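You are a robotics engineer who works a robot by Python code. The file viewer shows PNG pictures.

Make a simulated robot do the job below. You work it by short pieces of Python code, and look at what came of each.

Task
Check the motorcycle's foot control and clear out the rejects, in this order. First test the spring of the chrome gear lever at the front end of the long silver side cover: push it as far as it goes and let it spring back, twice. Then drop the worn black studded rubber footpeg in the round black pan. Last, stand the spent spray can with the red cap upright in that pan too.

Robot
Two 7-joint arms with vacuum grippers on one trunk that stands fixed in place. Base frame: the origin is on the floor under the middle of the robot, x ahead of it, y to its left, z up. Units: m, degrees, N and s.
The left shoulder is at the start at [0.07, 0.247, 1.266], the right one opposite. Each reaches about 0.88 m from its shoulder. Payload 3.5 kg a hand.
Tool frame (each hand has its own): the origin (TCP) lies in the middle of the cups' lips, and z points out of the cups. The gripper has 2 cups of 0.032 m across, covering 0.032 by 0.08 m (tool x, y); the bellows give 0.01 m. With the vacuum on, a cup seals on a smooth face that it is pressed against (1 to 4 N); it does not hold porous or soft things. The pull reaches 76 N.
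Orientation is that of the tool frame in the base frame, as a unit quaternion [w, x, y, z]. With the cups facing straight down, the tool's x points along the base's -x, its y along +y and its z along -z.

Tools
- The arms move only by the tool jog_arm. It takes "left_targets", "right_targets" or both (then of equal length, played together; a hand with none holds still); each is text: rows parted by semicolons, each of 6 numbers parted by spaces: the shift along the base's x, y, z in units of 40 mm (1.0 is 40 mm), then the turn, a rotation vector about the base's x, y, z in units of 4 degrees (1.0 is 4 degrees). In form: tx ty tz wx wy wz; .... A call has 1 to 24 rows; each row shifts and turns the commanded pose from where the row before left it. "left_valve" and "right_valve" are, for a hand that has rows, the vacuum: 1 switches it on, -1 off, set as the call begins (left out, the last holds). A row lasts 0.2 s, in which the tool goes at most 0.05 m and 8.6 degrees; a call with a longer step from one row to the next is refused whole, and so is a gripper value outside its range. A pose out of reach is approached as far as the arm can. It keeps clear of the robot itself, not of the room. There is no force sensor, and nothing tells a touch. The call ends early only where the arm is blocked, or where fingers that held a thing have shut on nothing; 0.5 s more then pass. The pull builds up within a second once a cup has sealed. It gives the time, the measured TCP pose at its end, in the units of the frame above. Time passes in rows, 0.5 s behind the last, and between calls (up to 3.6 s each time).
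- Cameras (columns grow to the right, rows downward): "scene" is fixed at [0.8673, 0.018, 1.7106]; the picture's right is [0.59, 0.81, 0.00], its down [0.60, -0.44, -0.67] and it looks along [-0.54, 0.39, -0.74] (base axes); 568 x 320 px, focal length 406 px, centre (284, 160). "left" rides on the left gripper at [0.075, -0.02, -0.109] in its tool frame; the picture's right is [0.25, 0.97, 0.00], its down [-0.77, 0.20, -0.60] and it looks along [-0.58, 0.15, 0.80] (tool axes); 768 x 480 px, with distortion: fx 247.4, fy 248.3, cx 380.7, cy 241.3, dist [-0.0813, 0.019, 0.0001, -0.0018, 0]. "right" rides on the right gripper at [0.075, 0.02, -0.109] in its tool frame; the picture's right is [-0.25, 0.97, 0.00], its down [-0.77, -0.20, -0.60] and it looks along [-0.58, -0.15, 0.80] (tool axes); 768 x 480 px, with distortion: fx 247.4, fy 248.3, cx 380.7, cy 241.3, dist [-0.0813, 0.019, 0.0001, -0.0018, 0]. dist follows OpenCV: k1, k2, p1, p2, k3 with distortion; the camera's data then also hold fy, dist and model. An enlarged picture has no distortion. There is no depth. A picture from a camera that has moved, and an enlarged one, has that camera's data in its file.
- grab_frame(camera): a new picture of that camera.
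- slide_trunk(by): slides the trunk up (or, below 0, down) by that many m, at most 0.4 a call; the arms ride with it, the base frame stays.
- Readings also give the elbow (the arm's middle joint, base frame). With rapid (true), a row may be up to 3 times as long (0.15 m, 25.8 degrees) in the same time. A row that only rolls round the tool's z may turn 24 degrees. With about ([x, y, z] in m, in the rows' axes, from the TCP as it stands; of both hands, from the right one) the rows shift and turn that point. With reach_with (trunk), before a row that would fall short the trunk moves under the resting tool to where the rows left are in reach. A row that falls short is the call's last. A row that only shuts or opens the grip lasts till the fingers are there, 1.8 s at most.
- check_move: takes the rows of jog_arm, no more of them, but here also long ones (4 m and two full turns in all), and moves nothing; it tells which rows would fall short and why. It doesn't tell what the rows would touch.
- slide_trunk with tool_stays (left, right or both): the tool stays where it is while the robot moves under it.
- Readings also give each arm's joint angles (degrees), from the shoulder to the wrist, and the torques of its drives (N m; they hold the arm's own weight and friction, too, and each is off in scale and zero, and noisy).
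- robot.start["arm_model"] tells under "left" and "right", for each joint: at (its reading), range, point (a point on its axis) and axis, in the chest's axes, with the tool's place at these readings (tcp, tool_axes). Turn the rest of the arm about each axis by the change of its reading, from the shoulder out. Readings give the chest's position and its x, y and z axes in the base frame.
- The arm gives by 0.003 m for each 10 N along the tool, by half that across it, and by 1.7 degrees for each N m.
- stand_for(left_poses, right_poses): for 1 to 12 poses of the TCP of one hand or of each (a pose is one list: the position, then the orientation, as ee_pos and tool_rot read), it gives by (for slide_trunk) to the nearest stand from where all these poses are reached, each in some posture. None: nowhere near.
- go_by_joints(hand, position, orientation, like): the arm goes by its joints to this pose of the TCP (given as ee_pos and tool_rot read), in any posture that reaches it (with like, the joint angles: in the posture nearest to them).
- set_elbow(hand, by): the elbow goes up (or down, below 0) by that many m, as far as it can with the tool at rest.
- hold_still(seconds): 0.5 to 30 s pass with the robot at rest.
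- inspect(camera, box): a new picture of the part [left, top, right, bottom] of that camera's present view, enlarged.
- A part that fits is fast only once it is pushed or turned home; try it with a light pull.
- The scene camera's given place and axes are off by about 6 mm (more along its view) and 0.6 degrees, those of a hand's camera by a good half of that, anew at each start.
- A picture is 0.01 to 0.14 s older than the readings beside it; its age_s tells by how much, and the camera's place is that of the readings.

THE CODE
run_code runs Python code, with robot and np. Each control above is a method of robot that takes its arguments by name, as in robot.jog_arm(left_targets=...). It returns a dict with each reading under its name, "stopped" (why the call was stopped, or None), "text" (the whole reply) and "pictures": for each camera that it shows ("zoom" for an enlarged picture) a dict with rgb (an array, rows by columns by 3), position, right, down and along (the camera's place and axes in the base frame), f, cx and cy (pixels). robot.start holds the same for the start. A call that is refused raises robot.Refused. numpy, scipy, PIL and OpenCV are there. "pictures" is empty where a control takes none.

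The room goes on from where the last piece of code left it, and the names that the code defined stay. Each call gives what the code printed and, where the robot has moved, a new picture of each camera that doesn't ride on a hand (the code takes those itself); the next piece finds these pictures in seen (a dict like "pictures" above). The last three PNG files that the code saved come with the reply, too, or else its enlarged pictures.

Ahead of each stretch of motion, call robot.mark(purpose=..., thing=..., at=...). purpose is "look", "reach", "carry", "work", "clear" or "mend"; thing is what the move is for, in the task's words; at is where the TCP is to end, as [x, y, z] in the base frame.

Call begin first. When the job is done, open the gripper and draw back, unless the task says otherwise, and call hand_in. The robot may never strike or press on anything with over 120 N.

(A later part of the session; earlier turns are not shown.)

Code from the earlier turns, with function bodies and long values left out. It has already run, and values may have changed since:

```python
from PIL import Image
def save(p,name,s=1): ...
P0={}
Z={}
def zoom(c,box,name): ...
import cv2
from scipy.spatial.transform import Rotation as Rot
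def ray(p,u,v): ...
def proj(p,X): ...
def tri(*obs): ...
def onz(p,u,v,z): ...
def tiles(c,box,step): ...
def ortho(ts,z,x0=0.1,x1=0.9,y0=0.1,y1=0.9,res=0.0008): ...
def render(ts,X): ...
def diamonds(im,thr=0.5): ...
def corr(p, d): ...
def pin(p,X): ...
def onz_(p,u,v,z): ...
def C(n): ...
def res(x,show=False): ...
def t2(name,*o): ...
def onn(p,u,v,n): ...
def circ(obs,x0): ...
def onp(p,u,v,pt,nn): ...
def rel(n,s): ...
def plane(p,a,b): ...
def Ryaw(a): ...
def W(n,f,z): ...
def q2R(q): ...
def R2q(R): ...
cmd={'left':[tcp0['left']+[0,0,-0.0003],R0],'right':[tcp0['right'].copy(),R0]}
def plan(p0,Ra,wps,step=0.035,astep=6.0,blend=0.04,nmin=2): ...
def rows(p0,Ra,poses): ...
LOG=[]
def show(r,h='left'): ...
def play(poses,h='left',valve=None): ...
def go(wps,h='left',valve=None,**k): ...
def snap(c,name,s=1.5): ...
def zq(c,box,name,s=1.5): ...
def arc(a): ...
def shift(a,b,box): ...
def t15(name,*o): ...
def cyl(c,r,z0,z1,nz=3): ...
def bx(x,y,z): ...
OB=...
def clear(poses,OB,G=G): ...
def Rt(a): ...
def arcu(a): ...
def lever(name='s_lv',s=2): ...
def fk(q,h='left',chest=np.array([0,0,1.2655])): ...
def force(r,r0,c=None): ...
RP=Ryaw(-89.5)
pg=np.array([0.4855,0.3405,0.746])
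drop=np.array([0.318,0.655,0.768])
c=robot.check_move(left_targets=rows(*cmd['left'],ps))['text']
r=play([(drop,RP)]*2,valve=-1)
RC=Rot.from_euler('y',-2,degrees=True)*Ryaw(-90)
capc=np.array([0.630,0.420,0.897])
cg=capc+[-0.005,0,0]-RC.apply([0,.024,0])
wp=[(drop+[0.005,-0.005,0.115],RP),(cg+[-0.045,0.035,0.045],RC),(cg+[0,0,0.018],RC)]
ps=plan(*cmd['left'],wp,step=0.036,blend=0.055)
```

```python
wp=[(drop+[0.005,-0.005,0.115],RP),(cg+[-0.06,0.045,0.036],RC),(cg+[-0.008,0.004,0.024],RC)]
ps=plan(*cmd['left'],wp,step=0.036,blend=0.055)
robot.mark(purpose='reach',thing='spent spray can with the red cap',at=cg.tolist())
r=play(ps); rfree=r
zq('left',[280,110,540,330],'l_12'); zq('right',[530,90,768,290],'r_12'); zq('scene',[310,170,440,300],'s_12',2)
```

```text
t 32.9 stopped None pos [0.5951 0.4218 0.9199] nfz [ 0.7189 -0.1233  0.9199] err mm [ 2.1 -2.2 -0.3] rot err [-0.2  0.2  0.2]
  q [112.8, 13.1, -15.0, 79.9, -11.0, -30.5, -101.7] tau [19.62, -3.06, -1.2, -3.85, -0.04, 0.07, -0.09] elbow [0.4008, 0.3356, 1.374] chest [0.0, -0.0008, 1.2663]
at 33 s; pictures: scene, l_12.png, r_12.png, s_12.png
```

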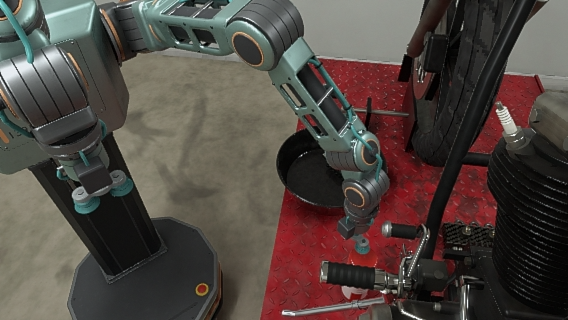

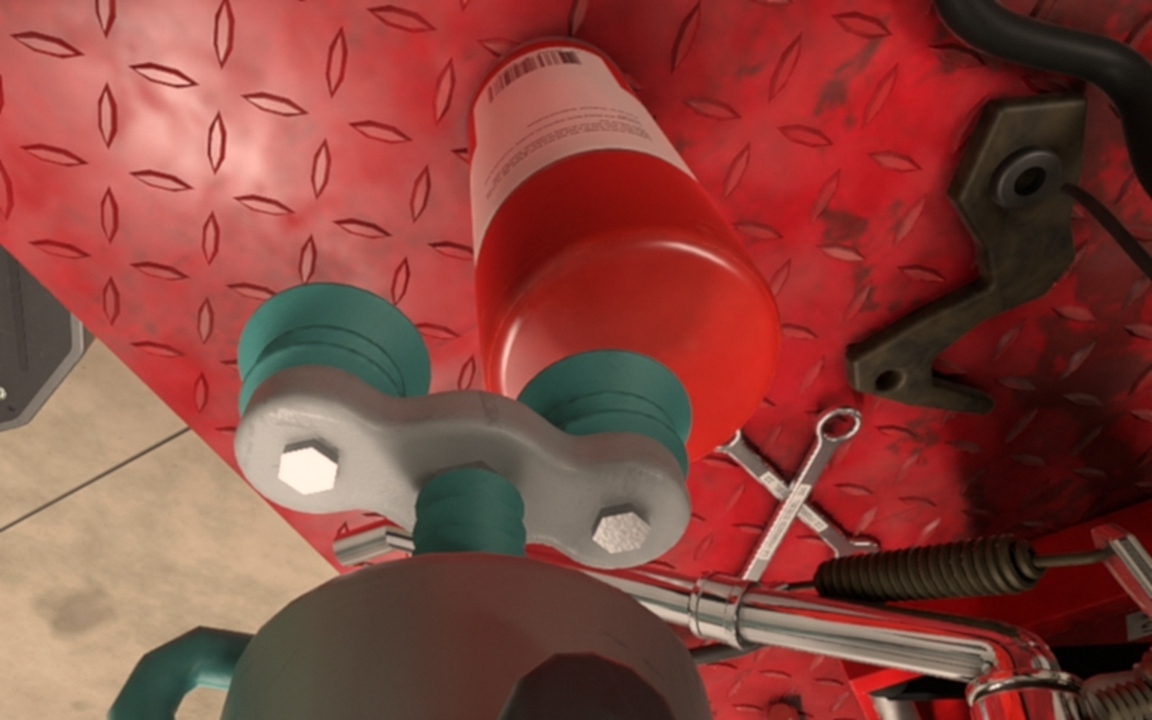

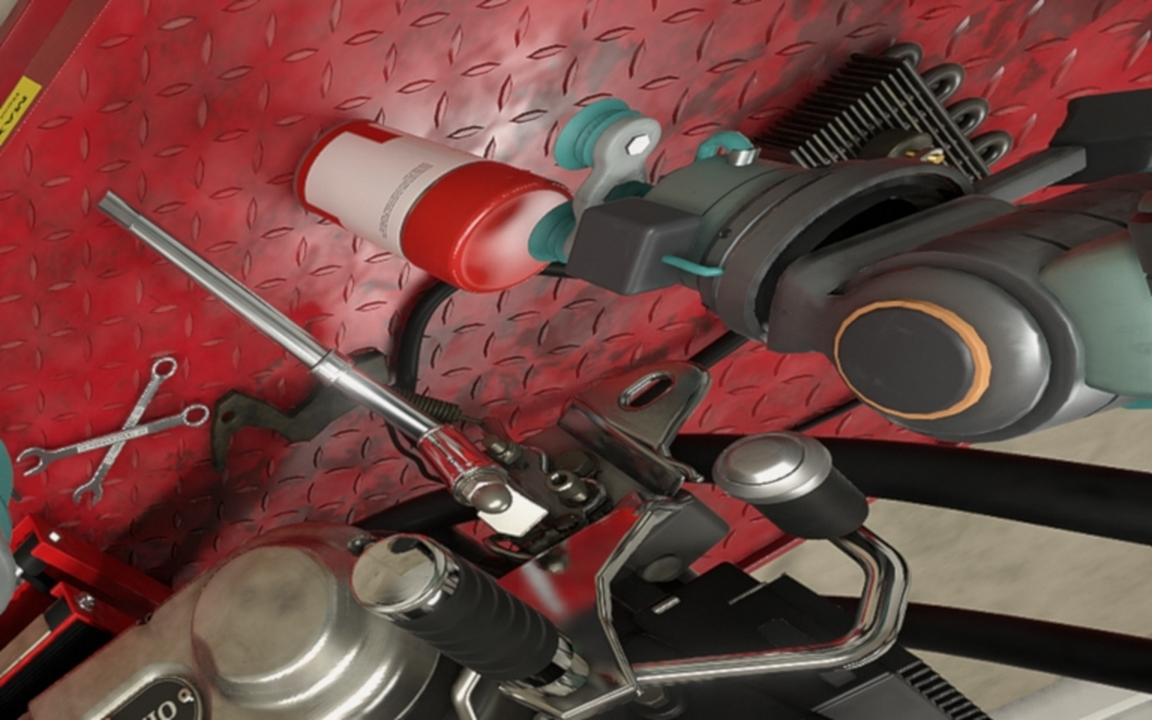

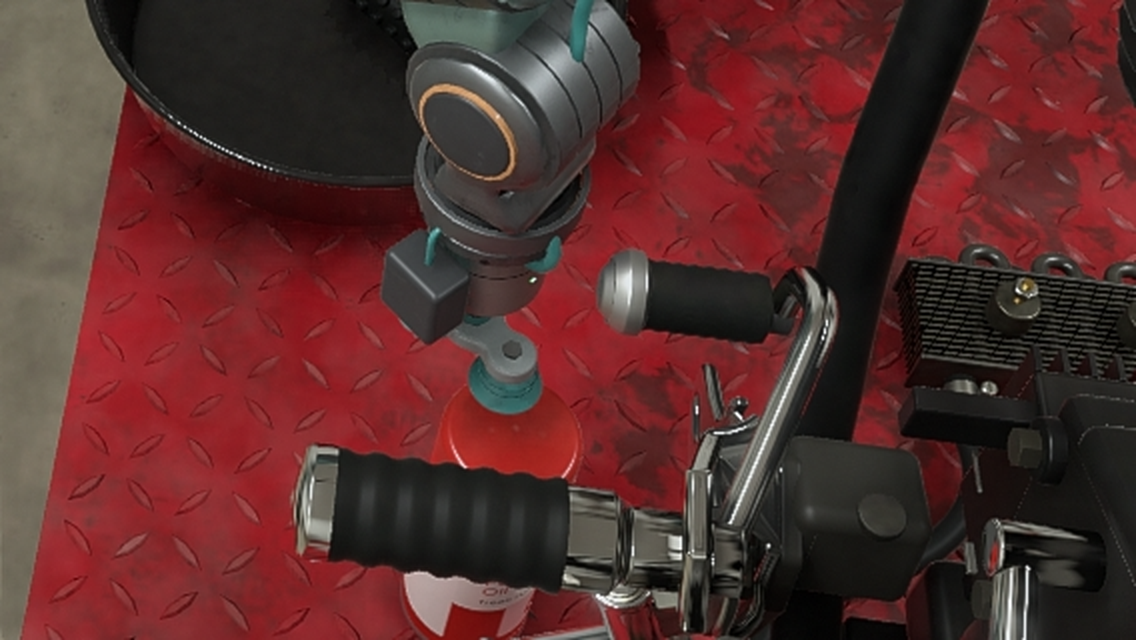

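```python
ob=[('l_12',[(u/1.5,v/1.5) for u,v in [(490,360),(512,300),(570,246),(650,226),(720,243),(765,292),(778,345),(760,405),(720,447)]]),
('r_can',[(378,335),(400,275),(455,222),(520,203),(565,220),(576,255),(545,318),(480,368),(425,381),(390,368)]),
('s_lv2',[(u/2,v/2) for u,v in [(135,310),(152,265),(190,240),(230,235),(280,250),(320,288),(332,335),(320,375)]])]
print(circ(ob,[.628,.421,.89,.03]))
im=Z['l_12']['rgb'].copy(); a=np.linspace(0,6.3,60)
for rr,z in((.031,.8925),(.033,.7184)):
    for u,v in proj(C('l_12'),np.stack([.629+rr*np.cos(a),.420+rr*np.sin(a),0*a+z],1)): cv2.circle(im,(int(u),int(v)),1,(0,255,0),-1)
Image.fromarray(im).resize((1152,720)).save('a.png')
```

```text
(array([0.6295, 0.4198, 0.8929, 0.0309]), np.float64(0.0011735749721082274))
at 33 s; pictures: a.png
```

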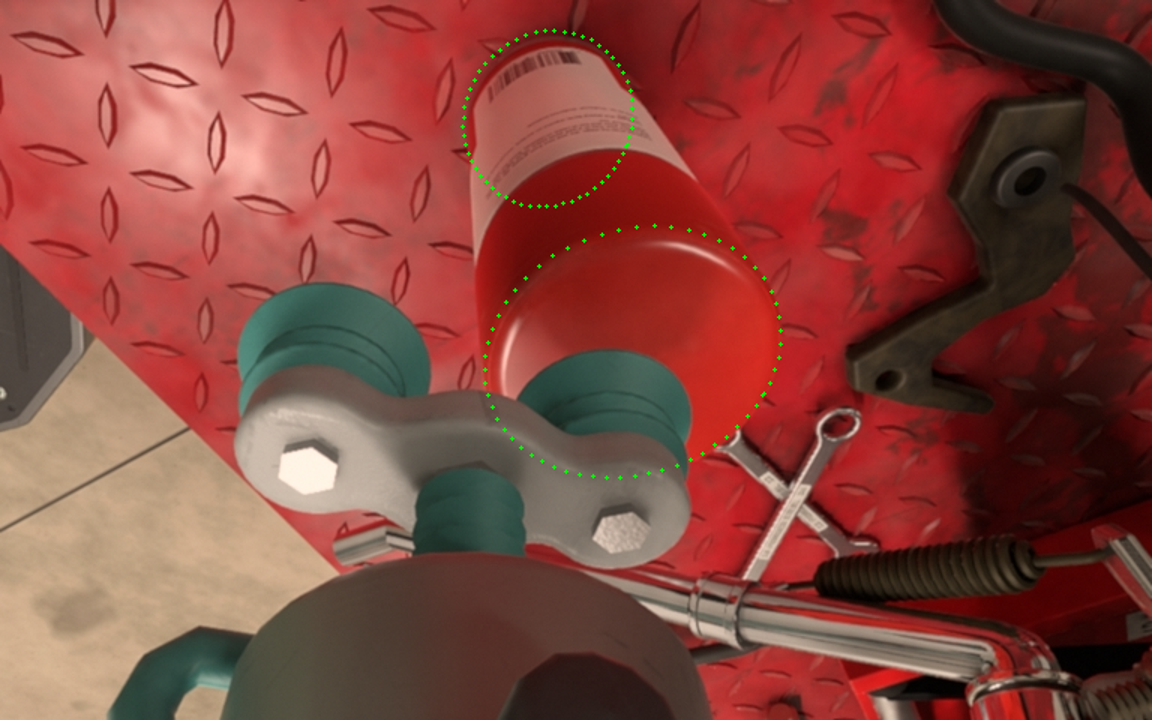

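```python
RC=Rot.from_euler('y',-1,degrees=True)*Ryaw(-90)
cg=np.array([0.6015,0.4208,0.8915])
robot.mark(purpose='reach',thing='spent spray can with the red cap',at=cg.tolist())
ps=plan(*cmd['left'],[(cg+[0,0,.013],RC),(cg,RC)],step=0.012); ps+=[ps[-1]]*2
r=play(ps,valve=1); print(force(r,rfree)); rgrab=r
zq('left',[280,110,540,330],'l_13'); zq('right',[530,90,768,290],'r_13'); zq('scene',[310,170,440,300],'s_13',2)
```

```text
t 34.5 stopped None pos [0.6029 0.4207 0.8945] nfz [ 0.7237 -0.1296  0.8945] err mm [ 1.4 -0.1  3. ] rot err [-0.1 -1.2  0.2]
  q [108.5, 13.2, -13.8, 75.7, -11.0, -29.9, -100.8] tau [-2.53, -0.32, 0.71, 4.79, 0.07, -0.62, -0.05] elbow [0.4099, 0.3389, 1.3491] chest [-0.0011, -0.0007, 1.2658]
(array([ -1.3,   0.8, -40. ]), array([-0.2,  0.4,  0.4, -0.4,  0.1, -0.1,  0. ]))
at 34 s; pictures: scene, l_13.png, r_13.png, s_13.png
```

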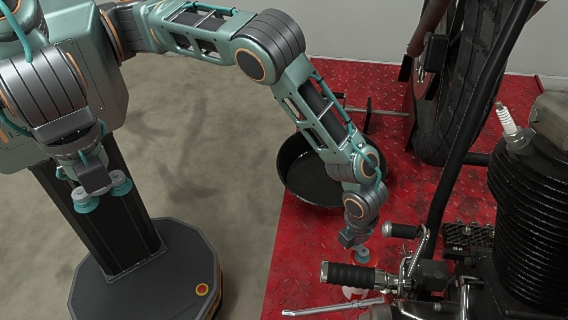

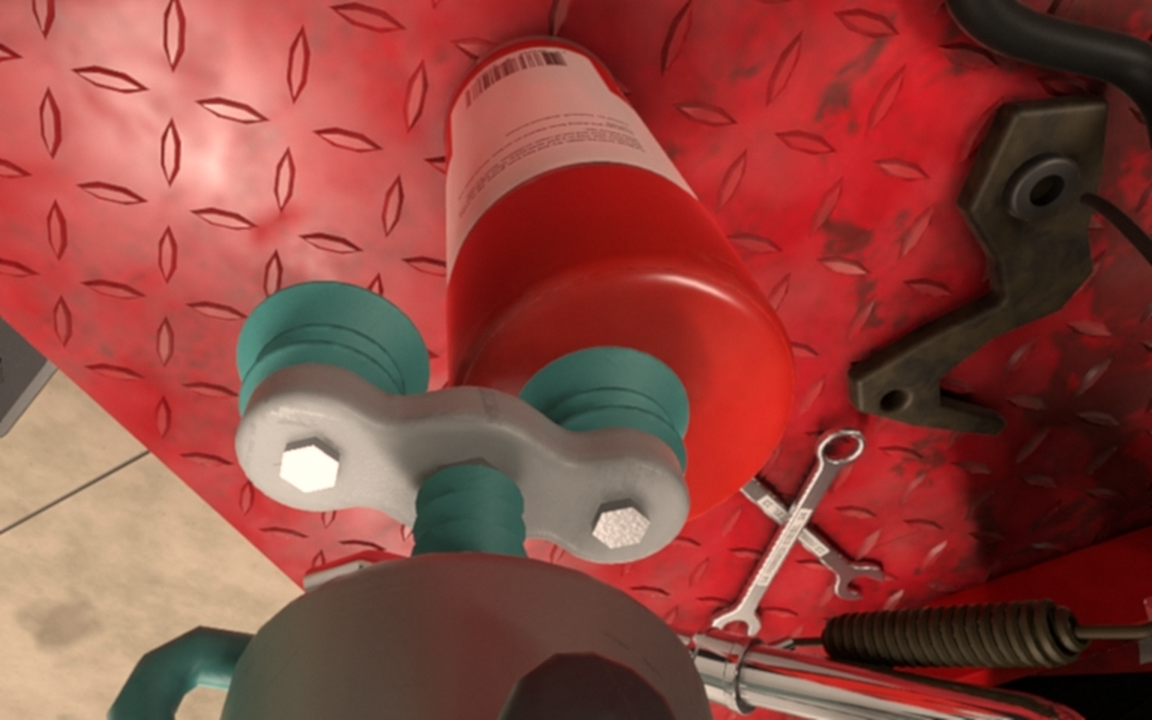

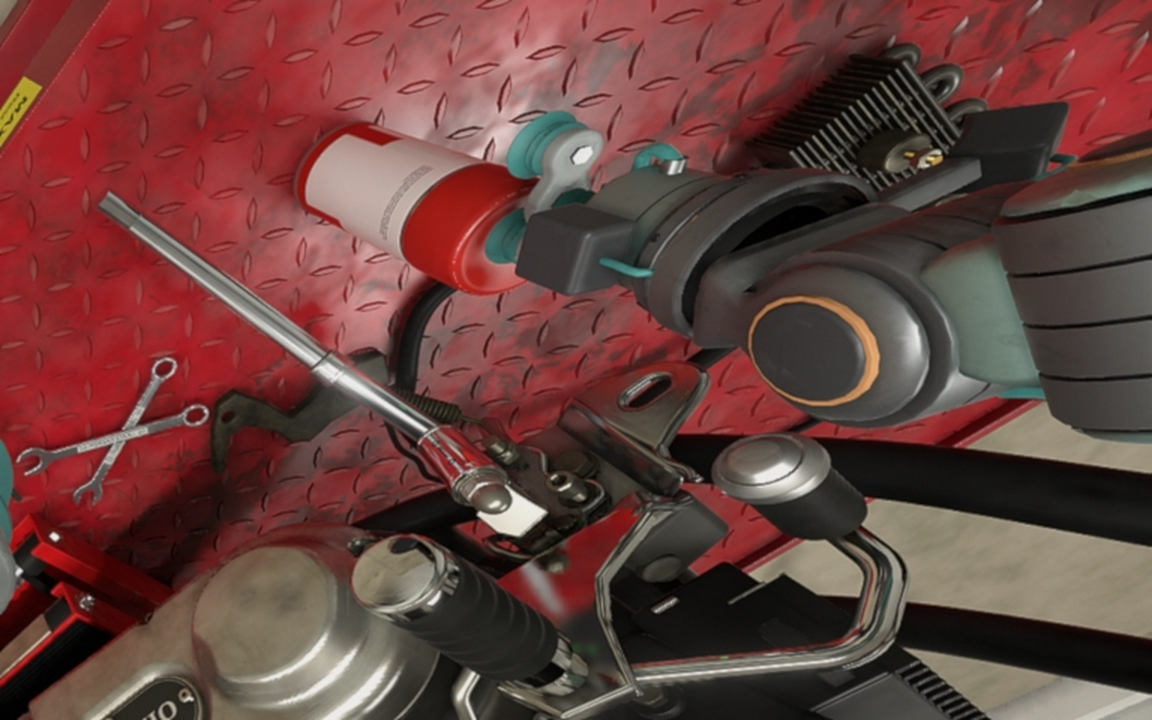

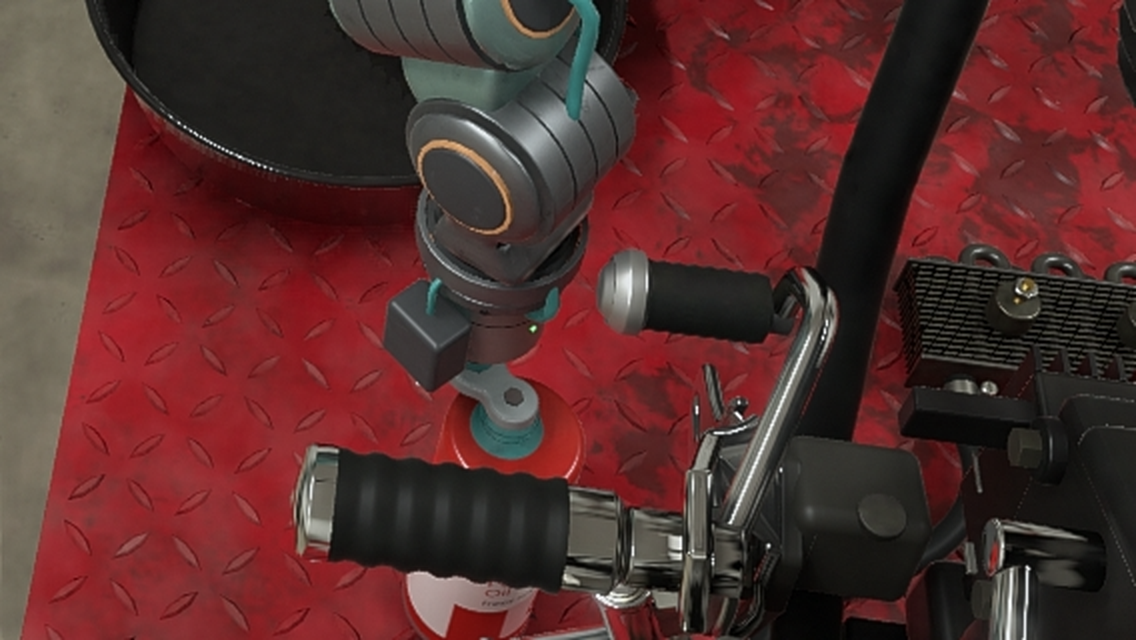

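```python
place=np.array([0.300,0.555,0.899])
robot.mark(purpose='carry',thing='spent spray can with the red cap',at=place.tolist())
r=go([(cg+[-.002,0,.022],RC),(cg+[-.04,.018,.06],RC)],step=0.022,blend=0.015); print(force(r,rfree))
zq('left',[280,110,540,330],'l_14'); zq('right',[530,60,768,260],'r_14'); zq('scene',[310,170,440,300],'s_14',2)
```

```text
t 36.3 stopped None pos [0.5626 0.4382 0.9519] nfz [ 0.7076 -0.0887  0.9519] err mm [ 1.1 -0.6  0.4] rot err [ 0.1 -0.2  0.2]
  q [119.6, 14.0, -17.8, 88.3, -10.5, -29.0, -105.3] tau [1.16, -1.27, -0.03, 3.5, 0.41, -0.96, 0.0] elbow [0.3826, 0.3421, 1.4116] chest [0.0003, -0.0005, 1.2664]
(array([ -2.6,   2.4, -33.2]), array([-1. , -1.9,  0.3, -0.8,  0.2, -0.2,  0.1]))
at 36 s; pictures: scene, l_14.png, r_14.png, s_14.png
```

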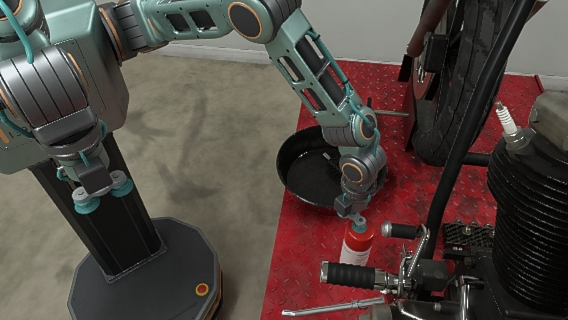

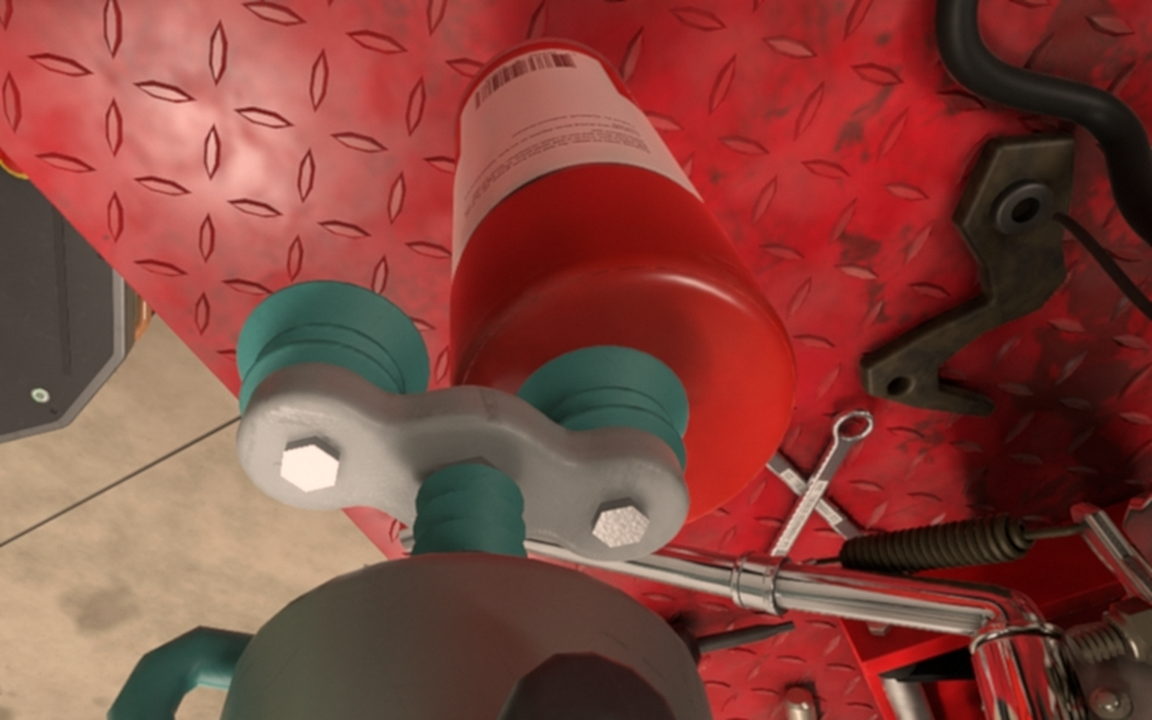

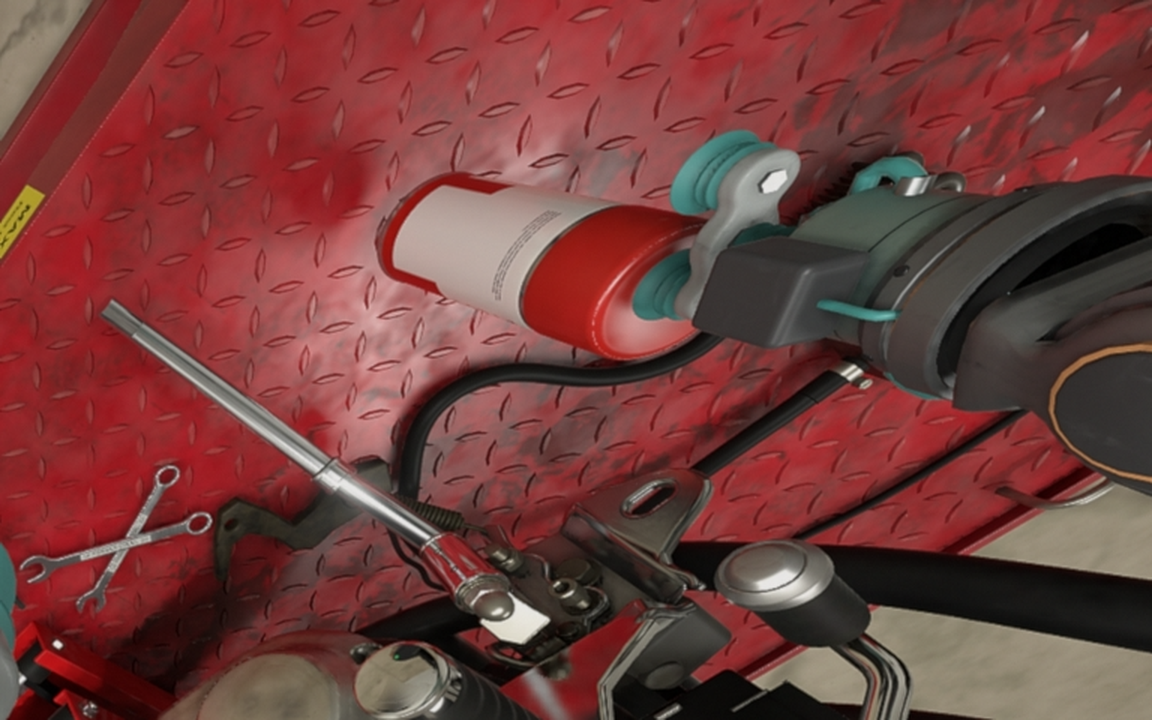

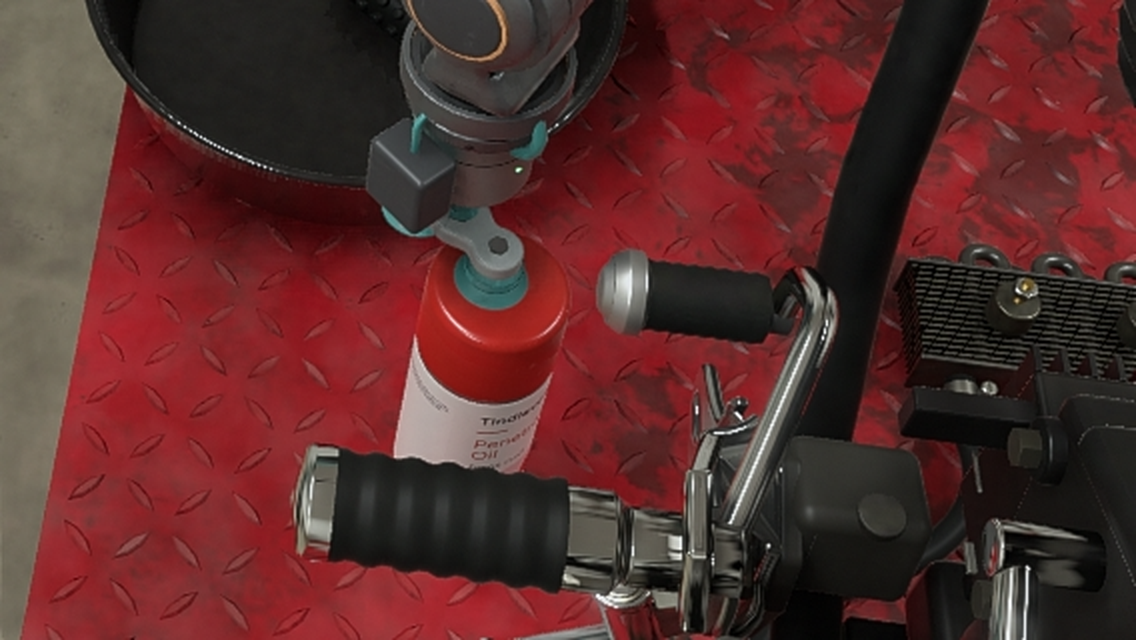

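```python
place=np.array([0.300,0.557,0.8965])
robot.mark(purpose='carry',thing='spent spray can with the red cap',at=place.tolist())
wp=[(np.array([0.505,0.463,1.018]),RC),(np.array([0.302,0.556,1.018]),RC),(place+[0,0,.009],RC)]
ps=plan(*cmd['left'],wp,step=0.028,blend=0.05)+[(place+[0,0,.004],RC),(place,RC)]
print(len(ps))
for p,_ in ps: print(round(np.hypot(p[0]+.027-.317,p[1]-.605),3),round(p[2]-.176,3),end=' | ')
c=robot.check_move(left_targets=rows(*cmd['left'],ps))['text']; print(c)
if 'every row' in c:
    r=play(ps)
    zq('left',[240,60,560,330],'l_15'); zq('scene',[265,105,400,215],'s_15',2); zq('right',[590,0,768,110],'r_15')
```

```text
19
0.311 0.783 | 0.297 0.799 | 0.278 0.819 | 0.256 0.833 | 0.232 0.84 | 0.205 0.842 | 0.178 0.842 | 0.151 0.842 | 0.125 0.842 | 0.098 0.842 | 0.075 0.84 | 0.06 0.831 | 0.052 0.814 | 0.05 0.789 | 0.049 0.762 | 0.049 0.74 | 0.049 0.73 | 0.049 0.724 | 0.049 0.72 | every row is in reach
t 40.5 stopped None pos [0.3009 0.556  0.9013] nfz [0.6061 0.1798 0.9013] err mm [ 0.9 -1.   4.8] rot err [-0.1 -0.2  0.2]
  q [127.1, 36.6, -39.6, 115.1, -14.3, -3.9, -139.2] tau [0.63, -2.19, -0.04, 1.36, 0.8, -0.55, 0.01] elbow [0.3005, 0.4756, 1.4114] chest [-0.0005, -0.0008, 1.2663]
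at 40 s; pictures: scene, l_15.png, s_15.png, r_15.png
```

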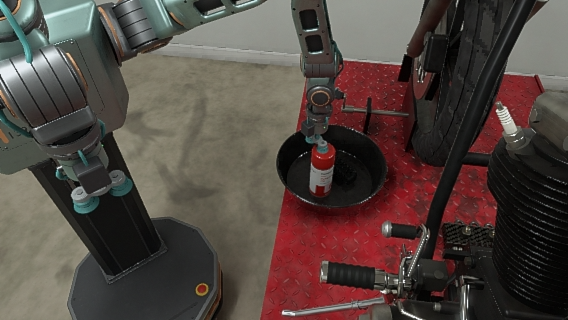

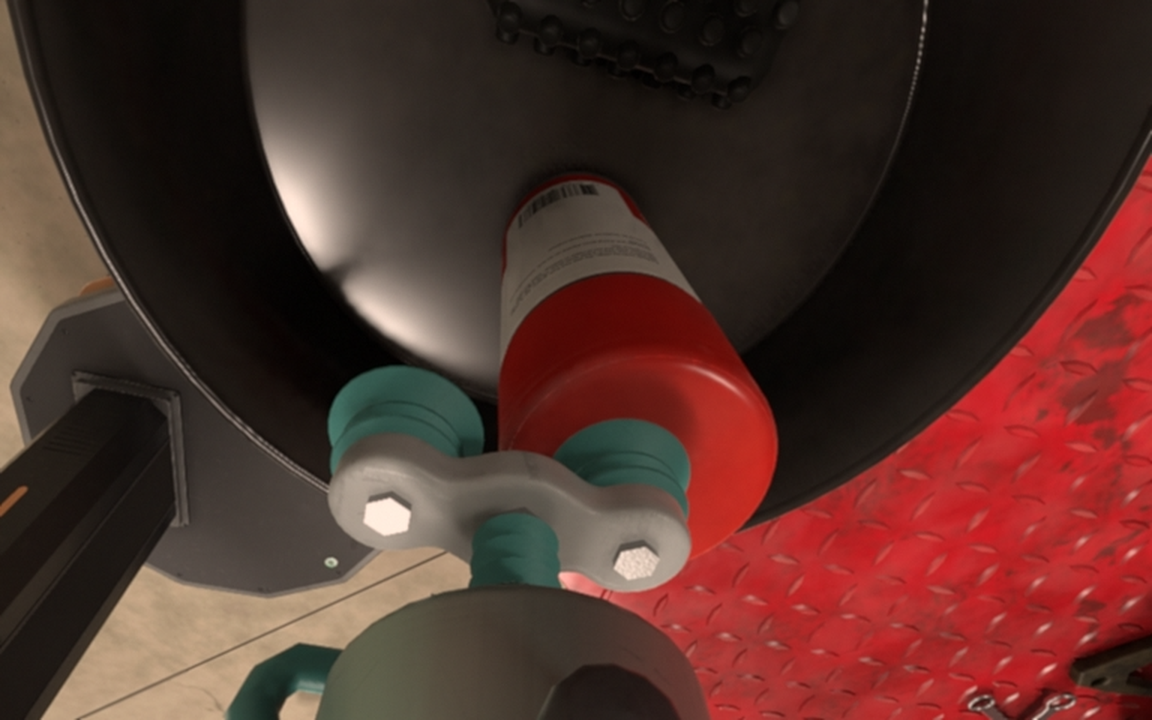

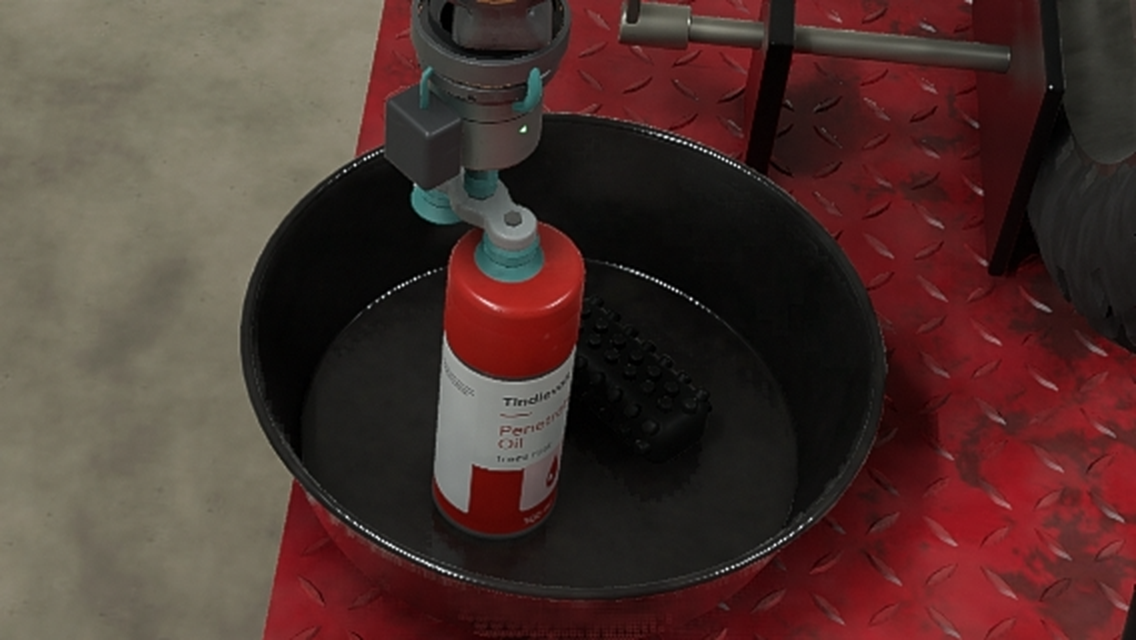

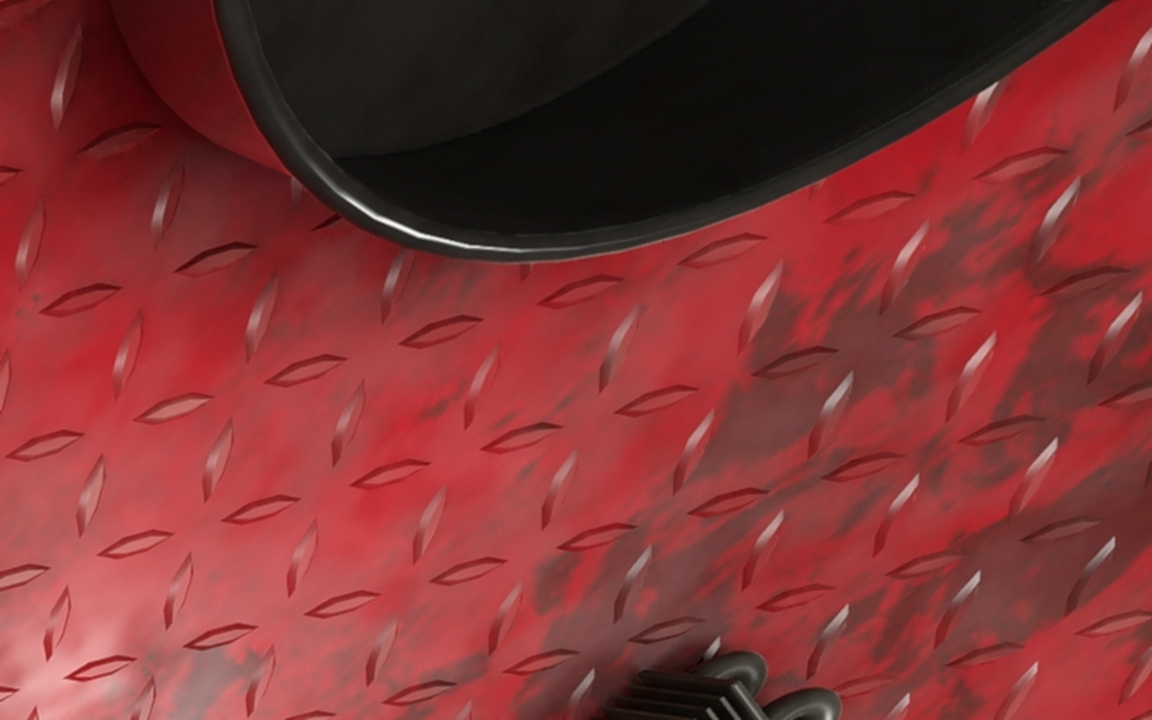

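```python
end=np.array([0.305,0.53,1.06])
robot.mark(purpose='clear',thing='spent spray can with the red cap',at=end.tolist())
r=play([(place+[0,0,.004],RC)]*2,valve=-1)
if r['left_joint torques'][0]>6:
    r=go([(place+[0,0,.06],RC),(end,RC)],step=0.032)
snap('left','l_16'); zq('scene',[265,105,400,215],'s_16',2); lever(s=0)
p=robot.grab_frame(camera='scene')['pictures']['scene']
Image.fromarray(np.vstack([P0['scene']['rgb'],p['rgb']])).resize((1022,1152)).save('cmp.png')
```

```text
t 41.3 stopped None pos [0.3014 0.5556 0.9023] nfz [0.6062 0.1791 0.9023] err mm [ 1.4 -1.4  1.8] rot err [-0.1 -0.2  0.2]
  q [127.5, 36.5, -39.9, 115.4, -14.4, -3.9, -139.3] tau [9.71, -9.38, -1.74, -1.26, 0.14, -0.09, -0.01] elbow [0.3022, 0.4718, 1.4142] chest [-0.0, 0.0004, 1.266]
t 43.2 stopped None pos [0.3057 0.5297 1.061 ] nfz [0.5909 0.1578 1.061 ] err mm [ 0.7 -0.3  1. ] rot err [-0.1 -0.2  0.2]
  q [149.7, 17.7, -52.7, 126.6, -15.9, -20.0, -137.5] tau [8.5, -9.07, -1.74, -3.2, 0.08, -0.05, -0.02] elbow [0.2564, 0.3798, 1.5445] chest [-0.0002, 0.0009, 1.266]
lever angle -0.0 px [-0.0054  0.0064] res 0.01 match 1.0
at 43 s; pictures: scene, l_16.png, s_16.png, cmp.png
```

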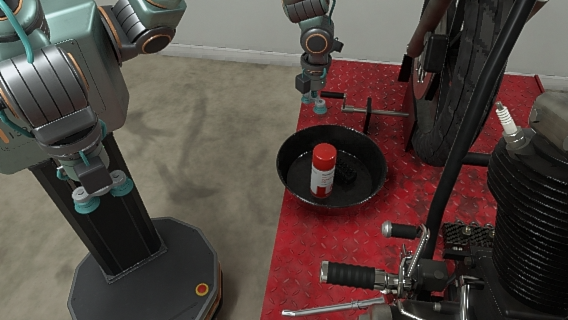

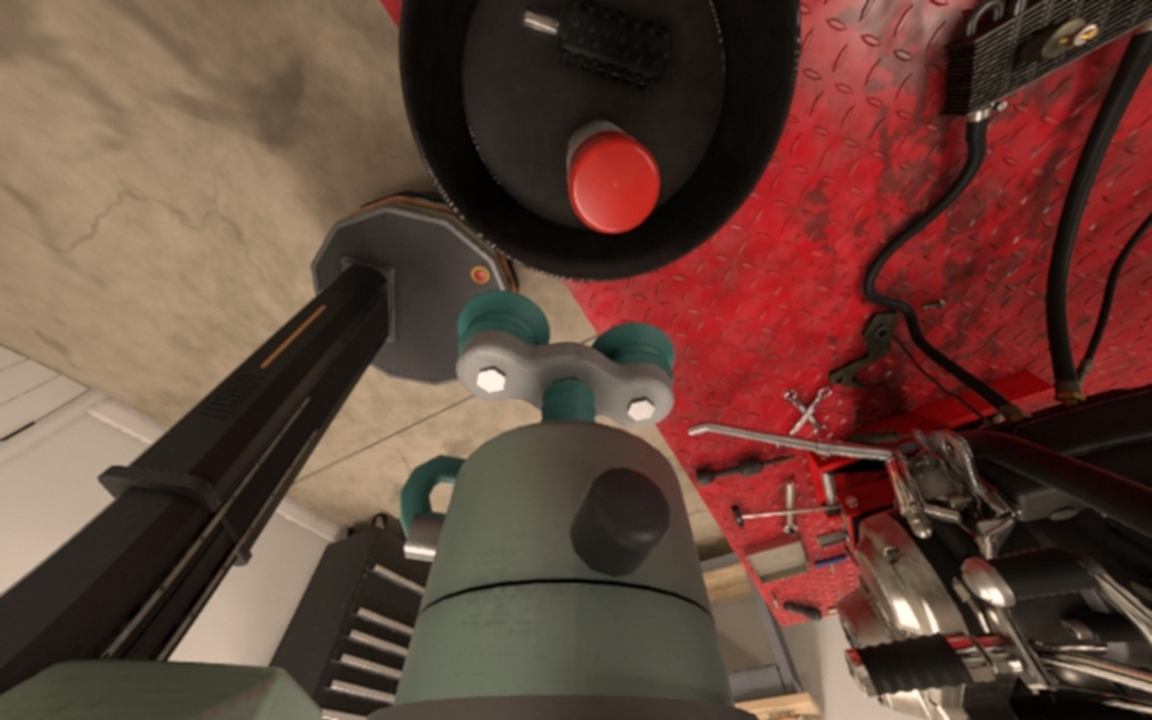

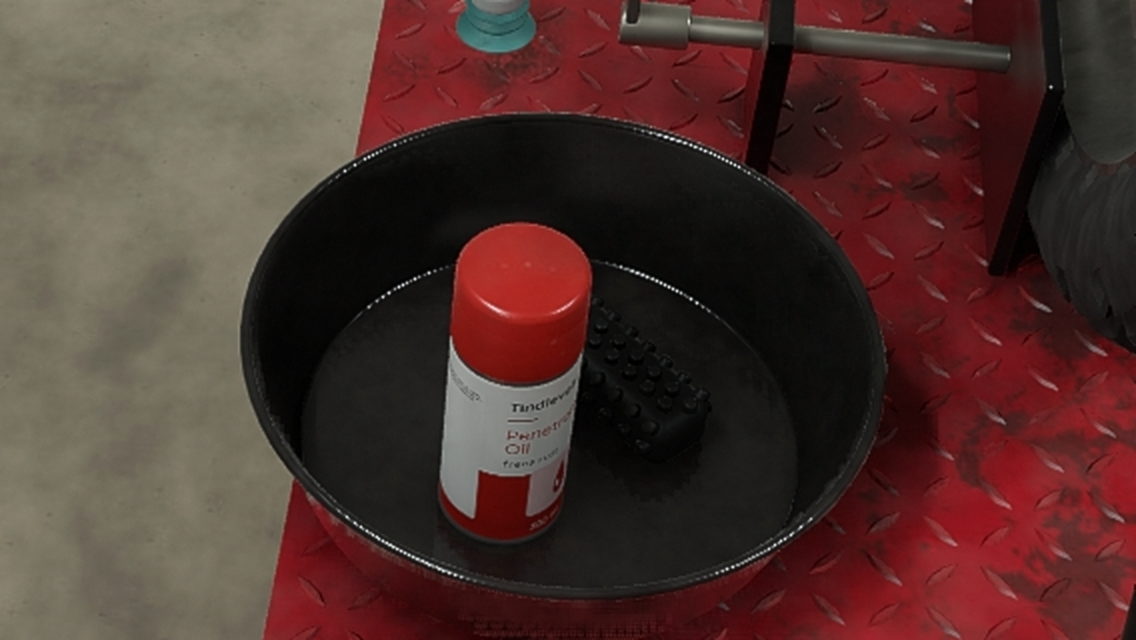

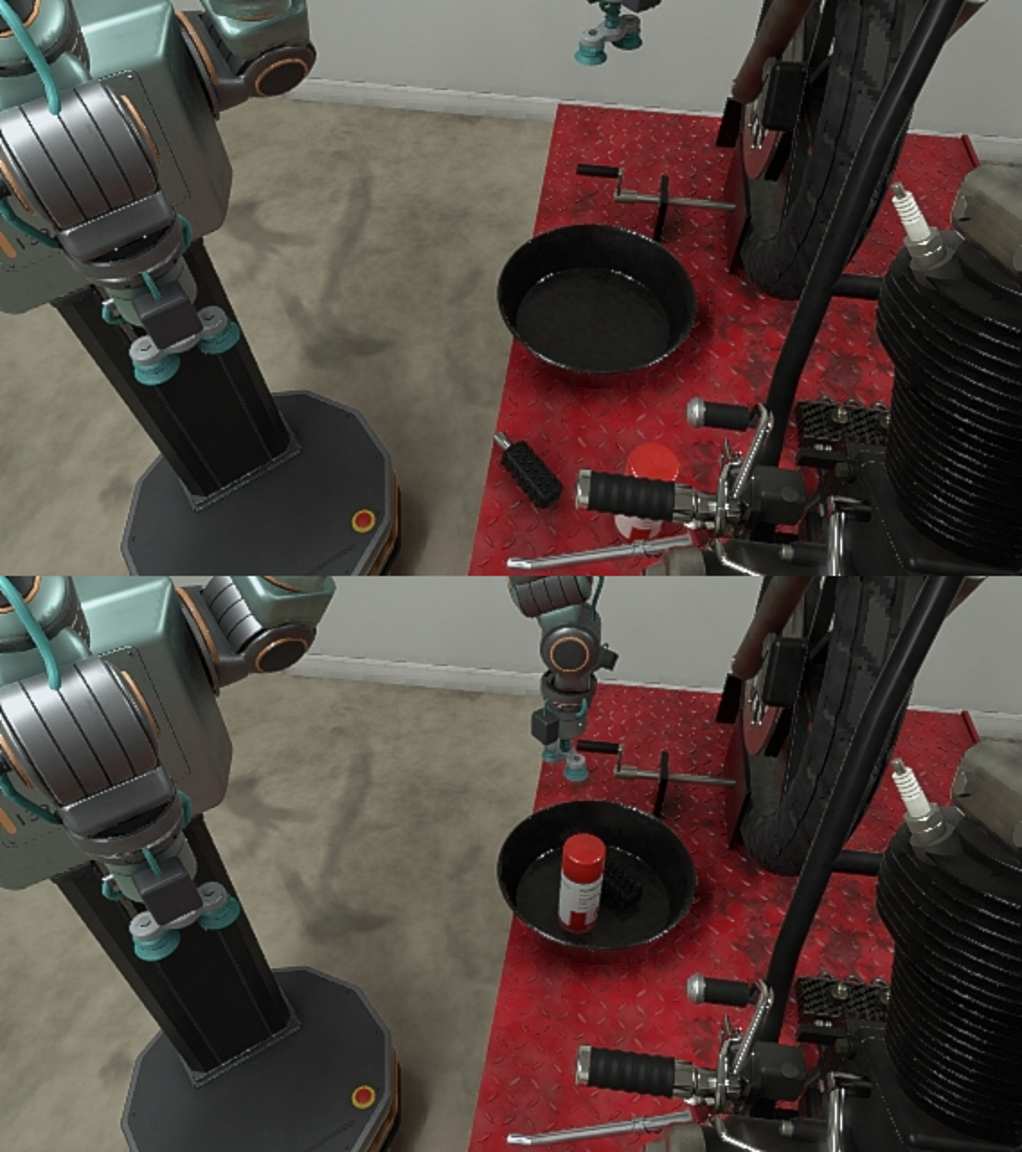

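```python
robot.hold_still(seconds=0.5)
zq('scene',[265,105,400,215],'s_17',2)
print(shift(Z['s_16']['rgb'],Z['s_17']['rgb'],(215,105,300,275)))
```

```text
(0.9999313278762468, array([0.0032, 0.0018]))
at 44 s; pictures: scene, s_17.png
```

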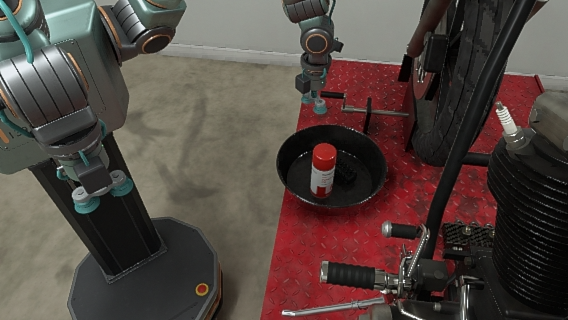

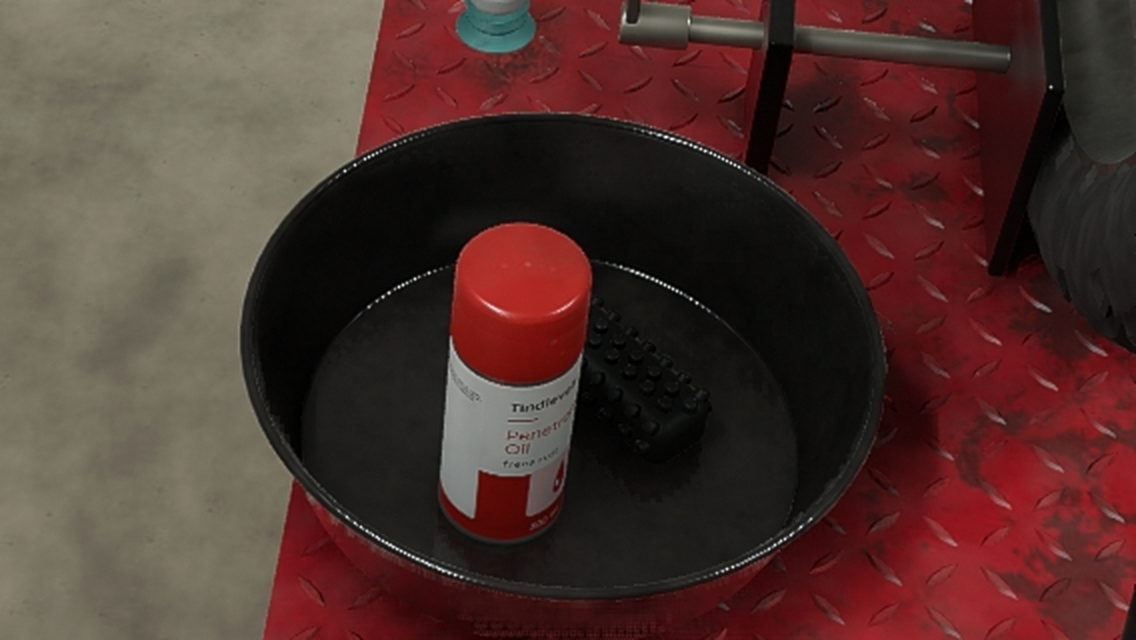

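Request:
hand_in()

```text
Handed in.
```

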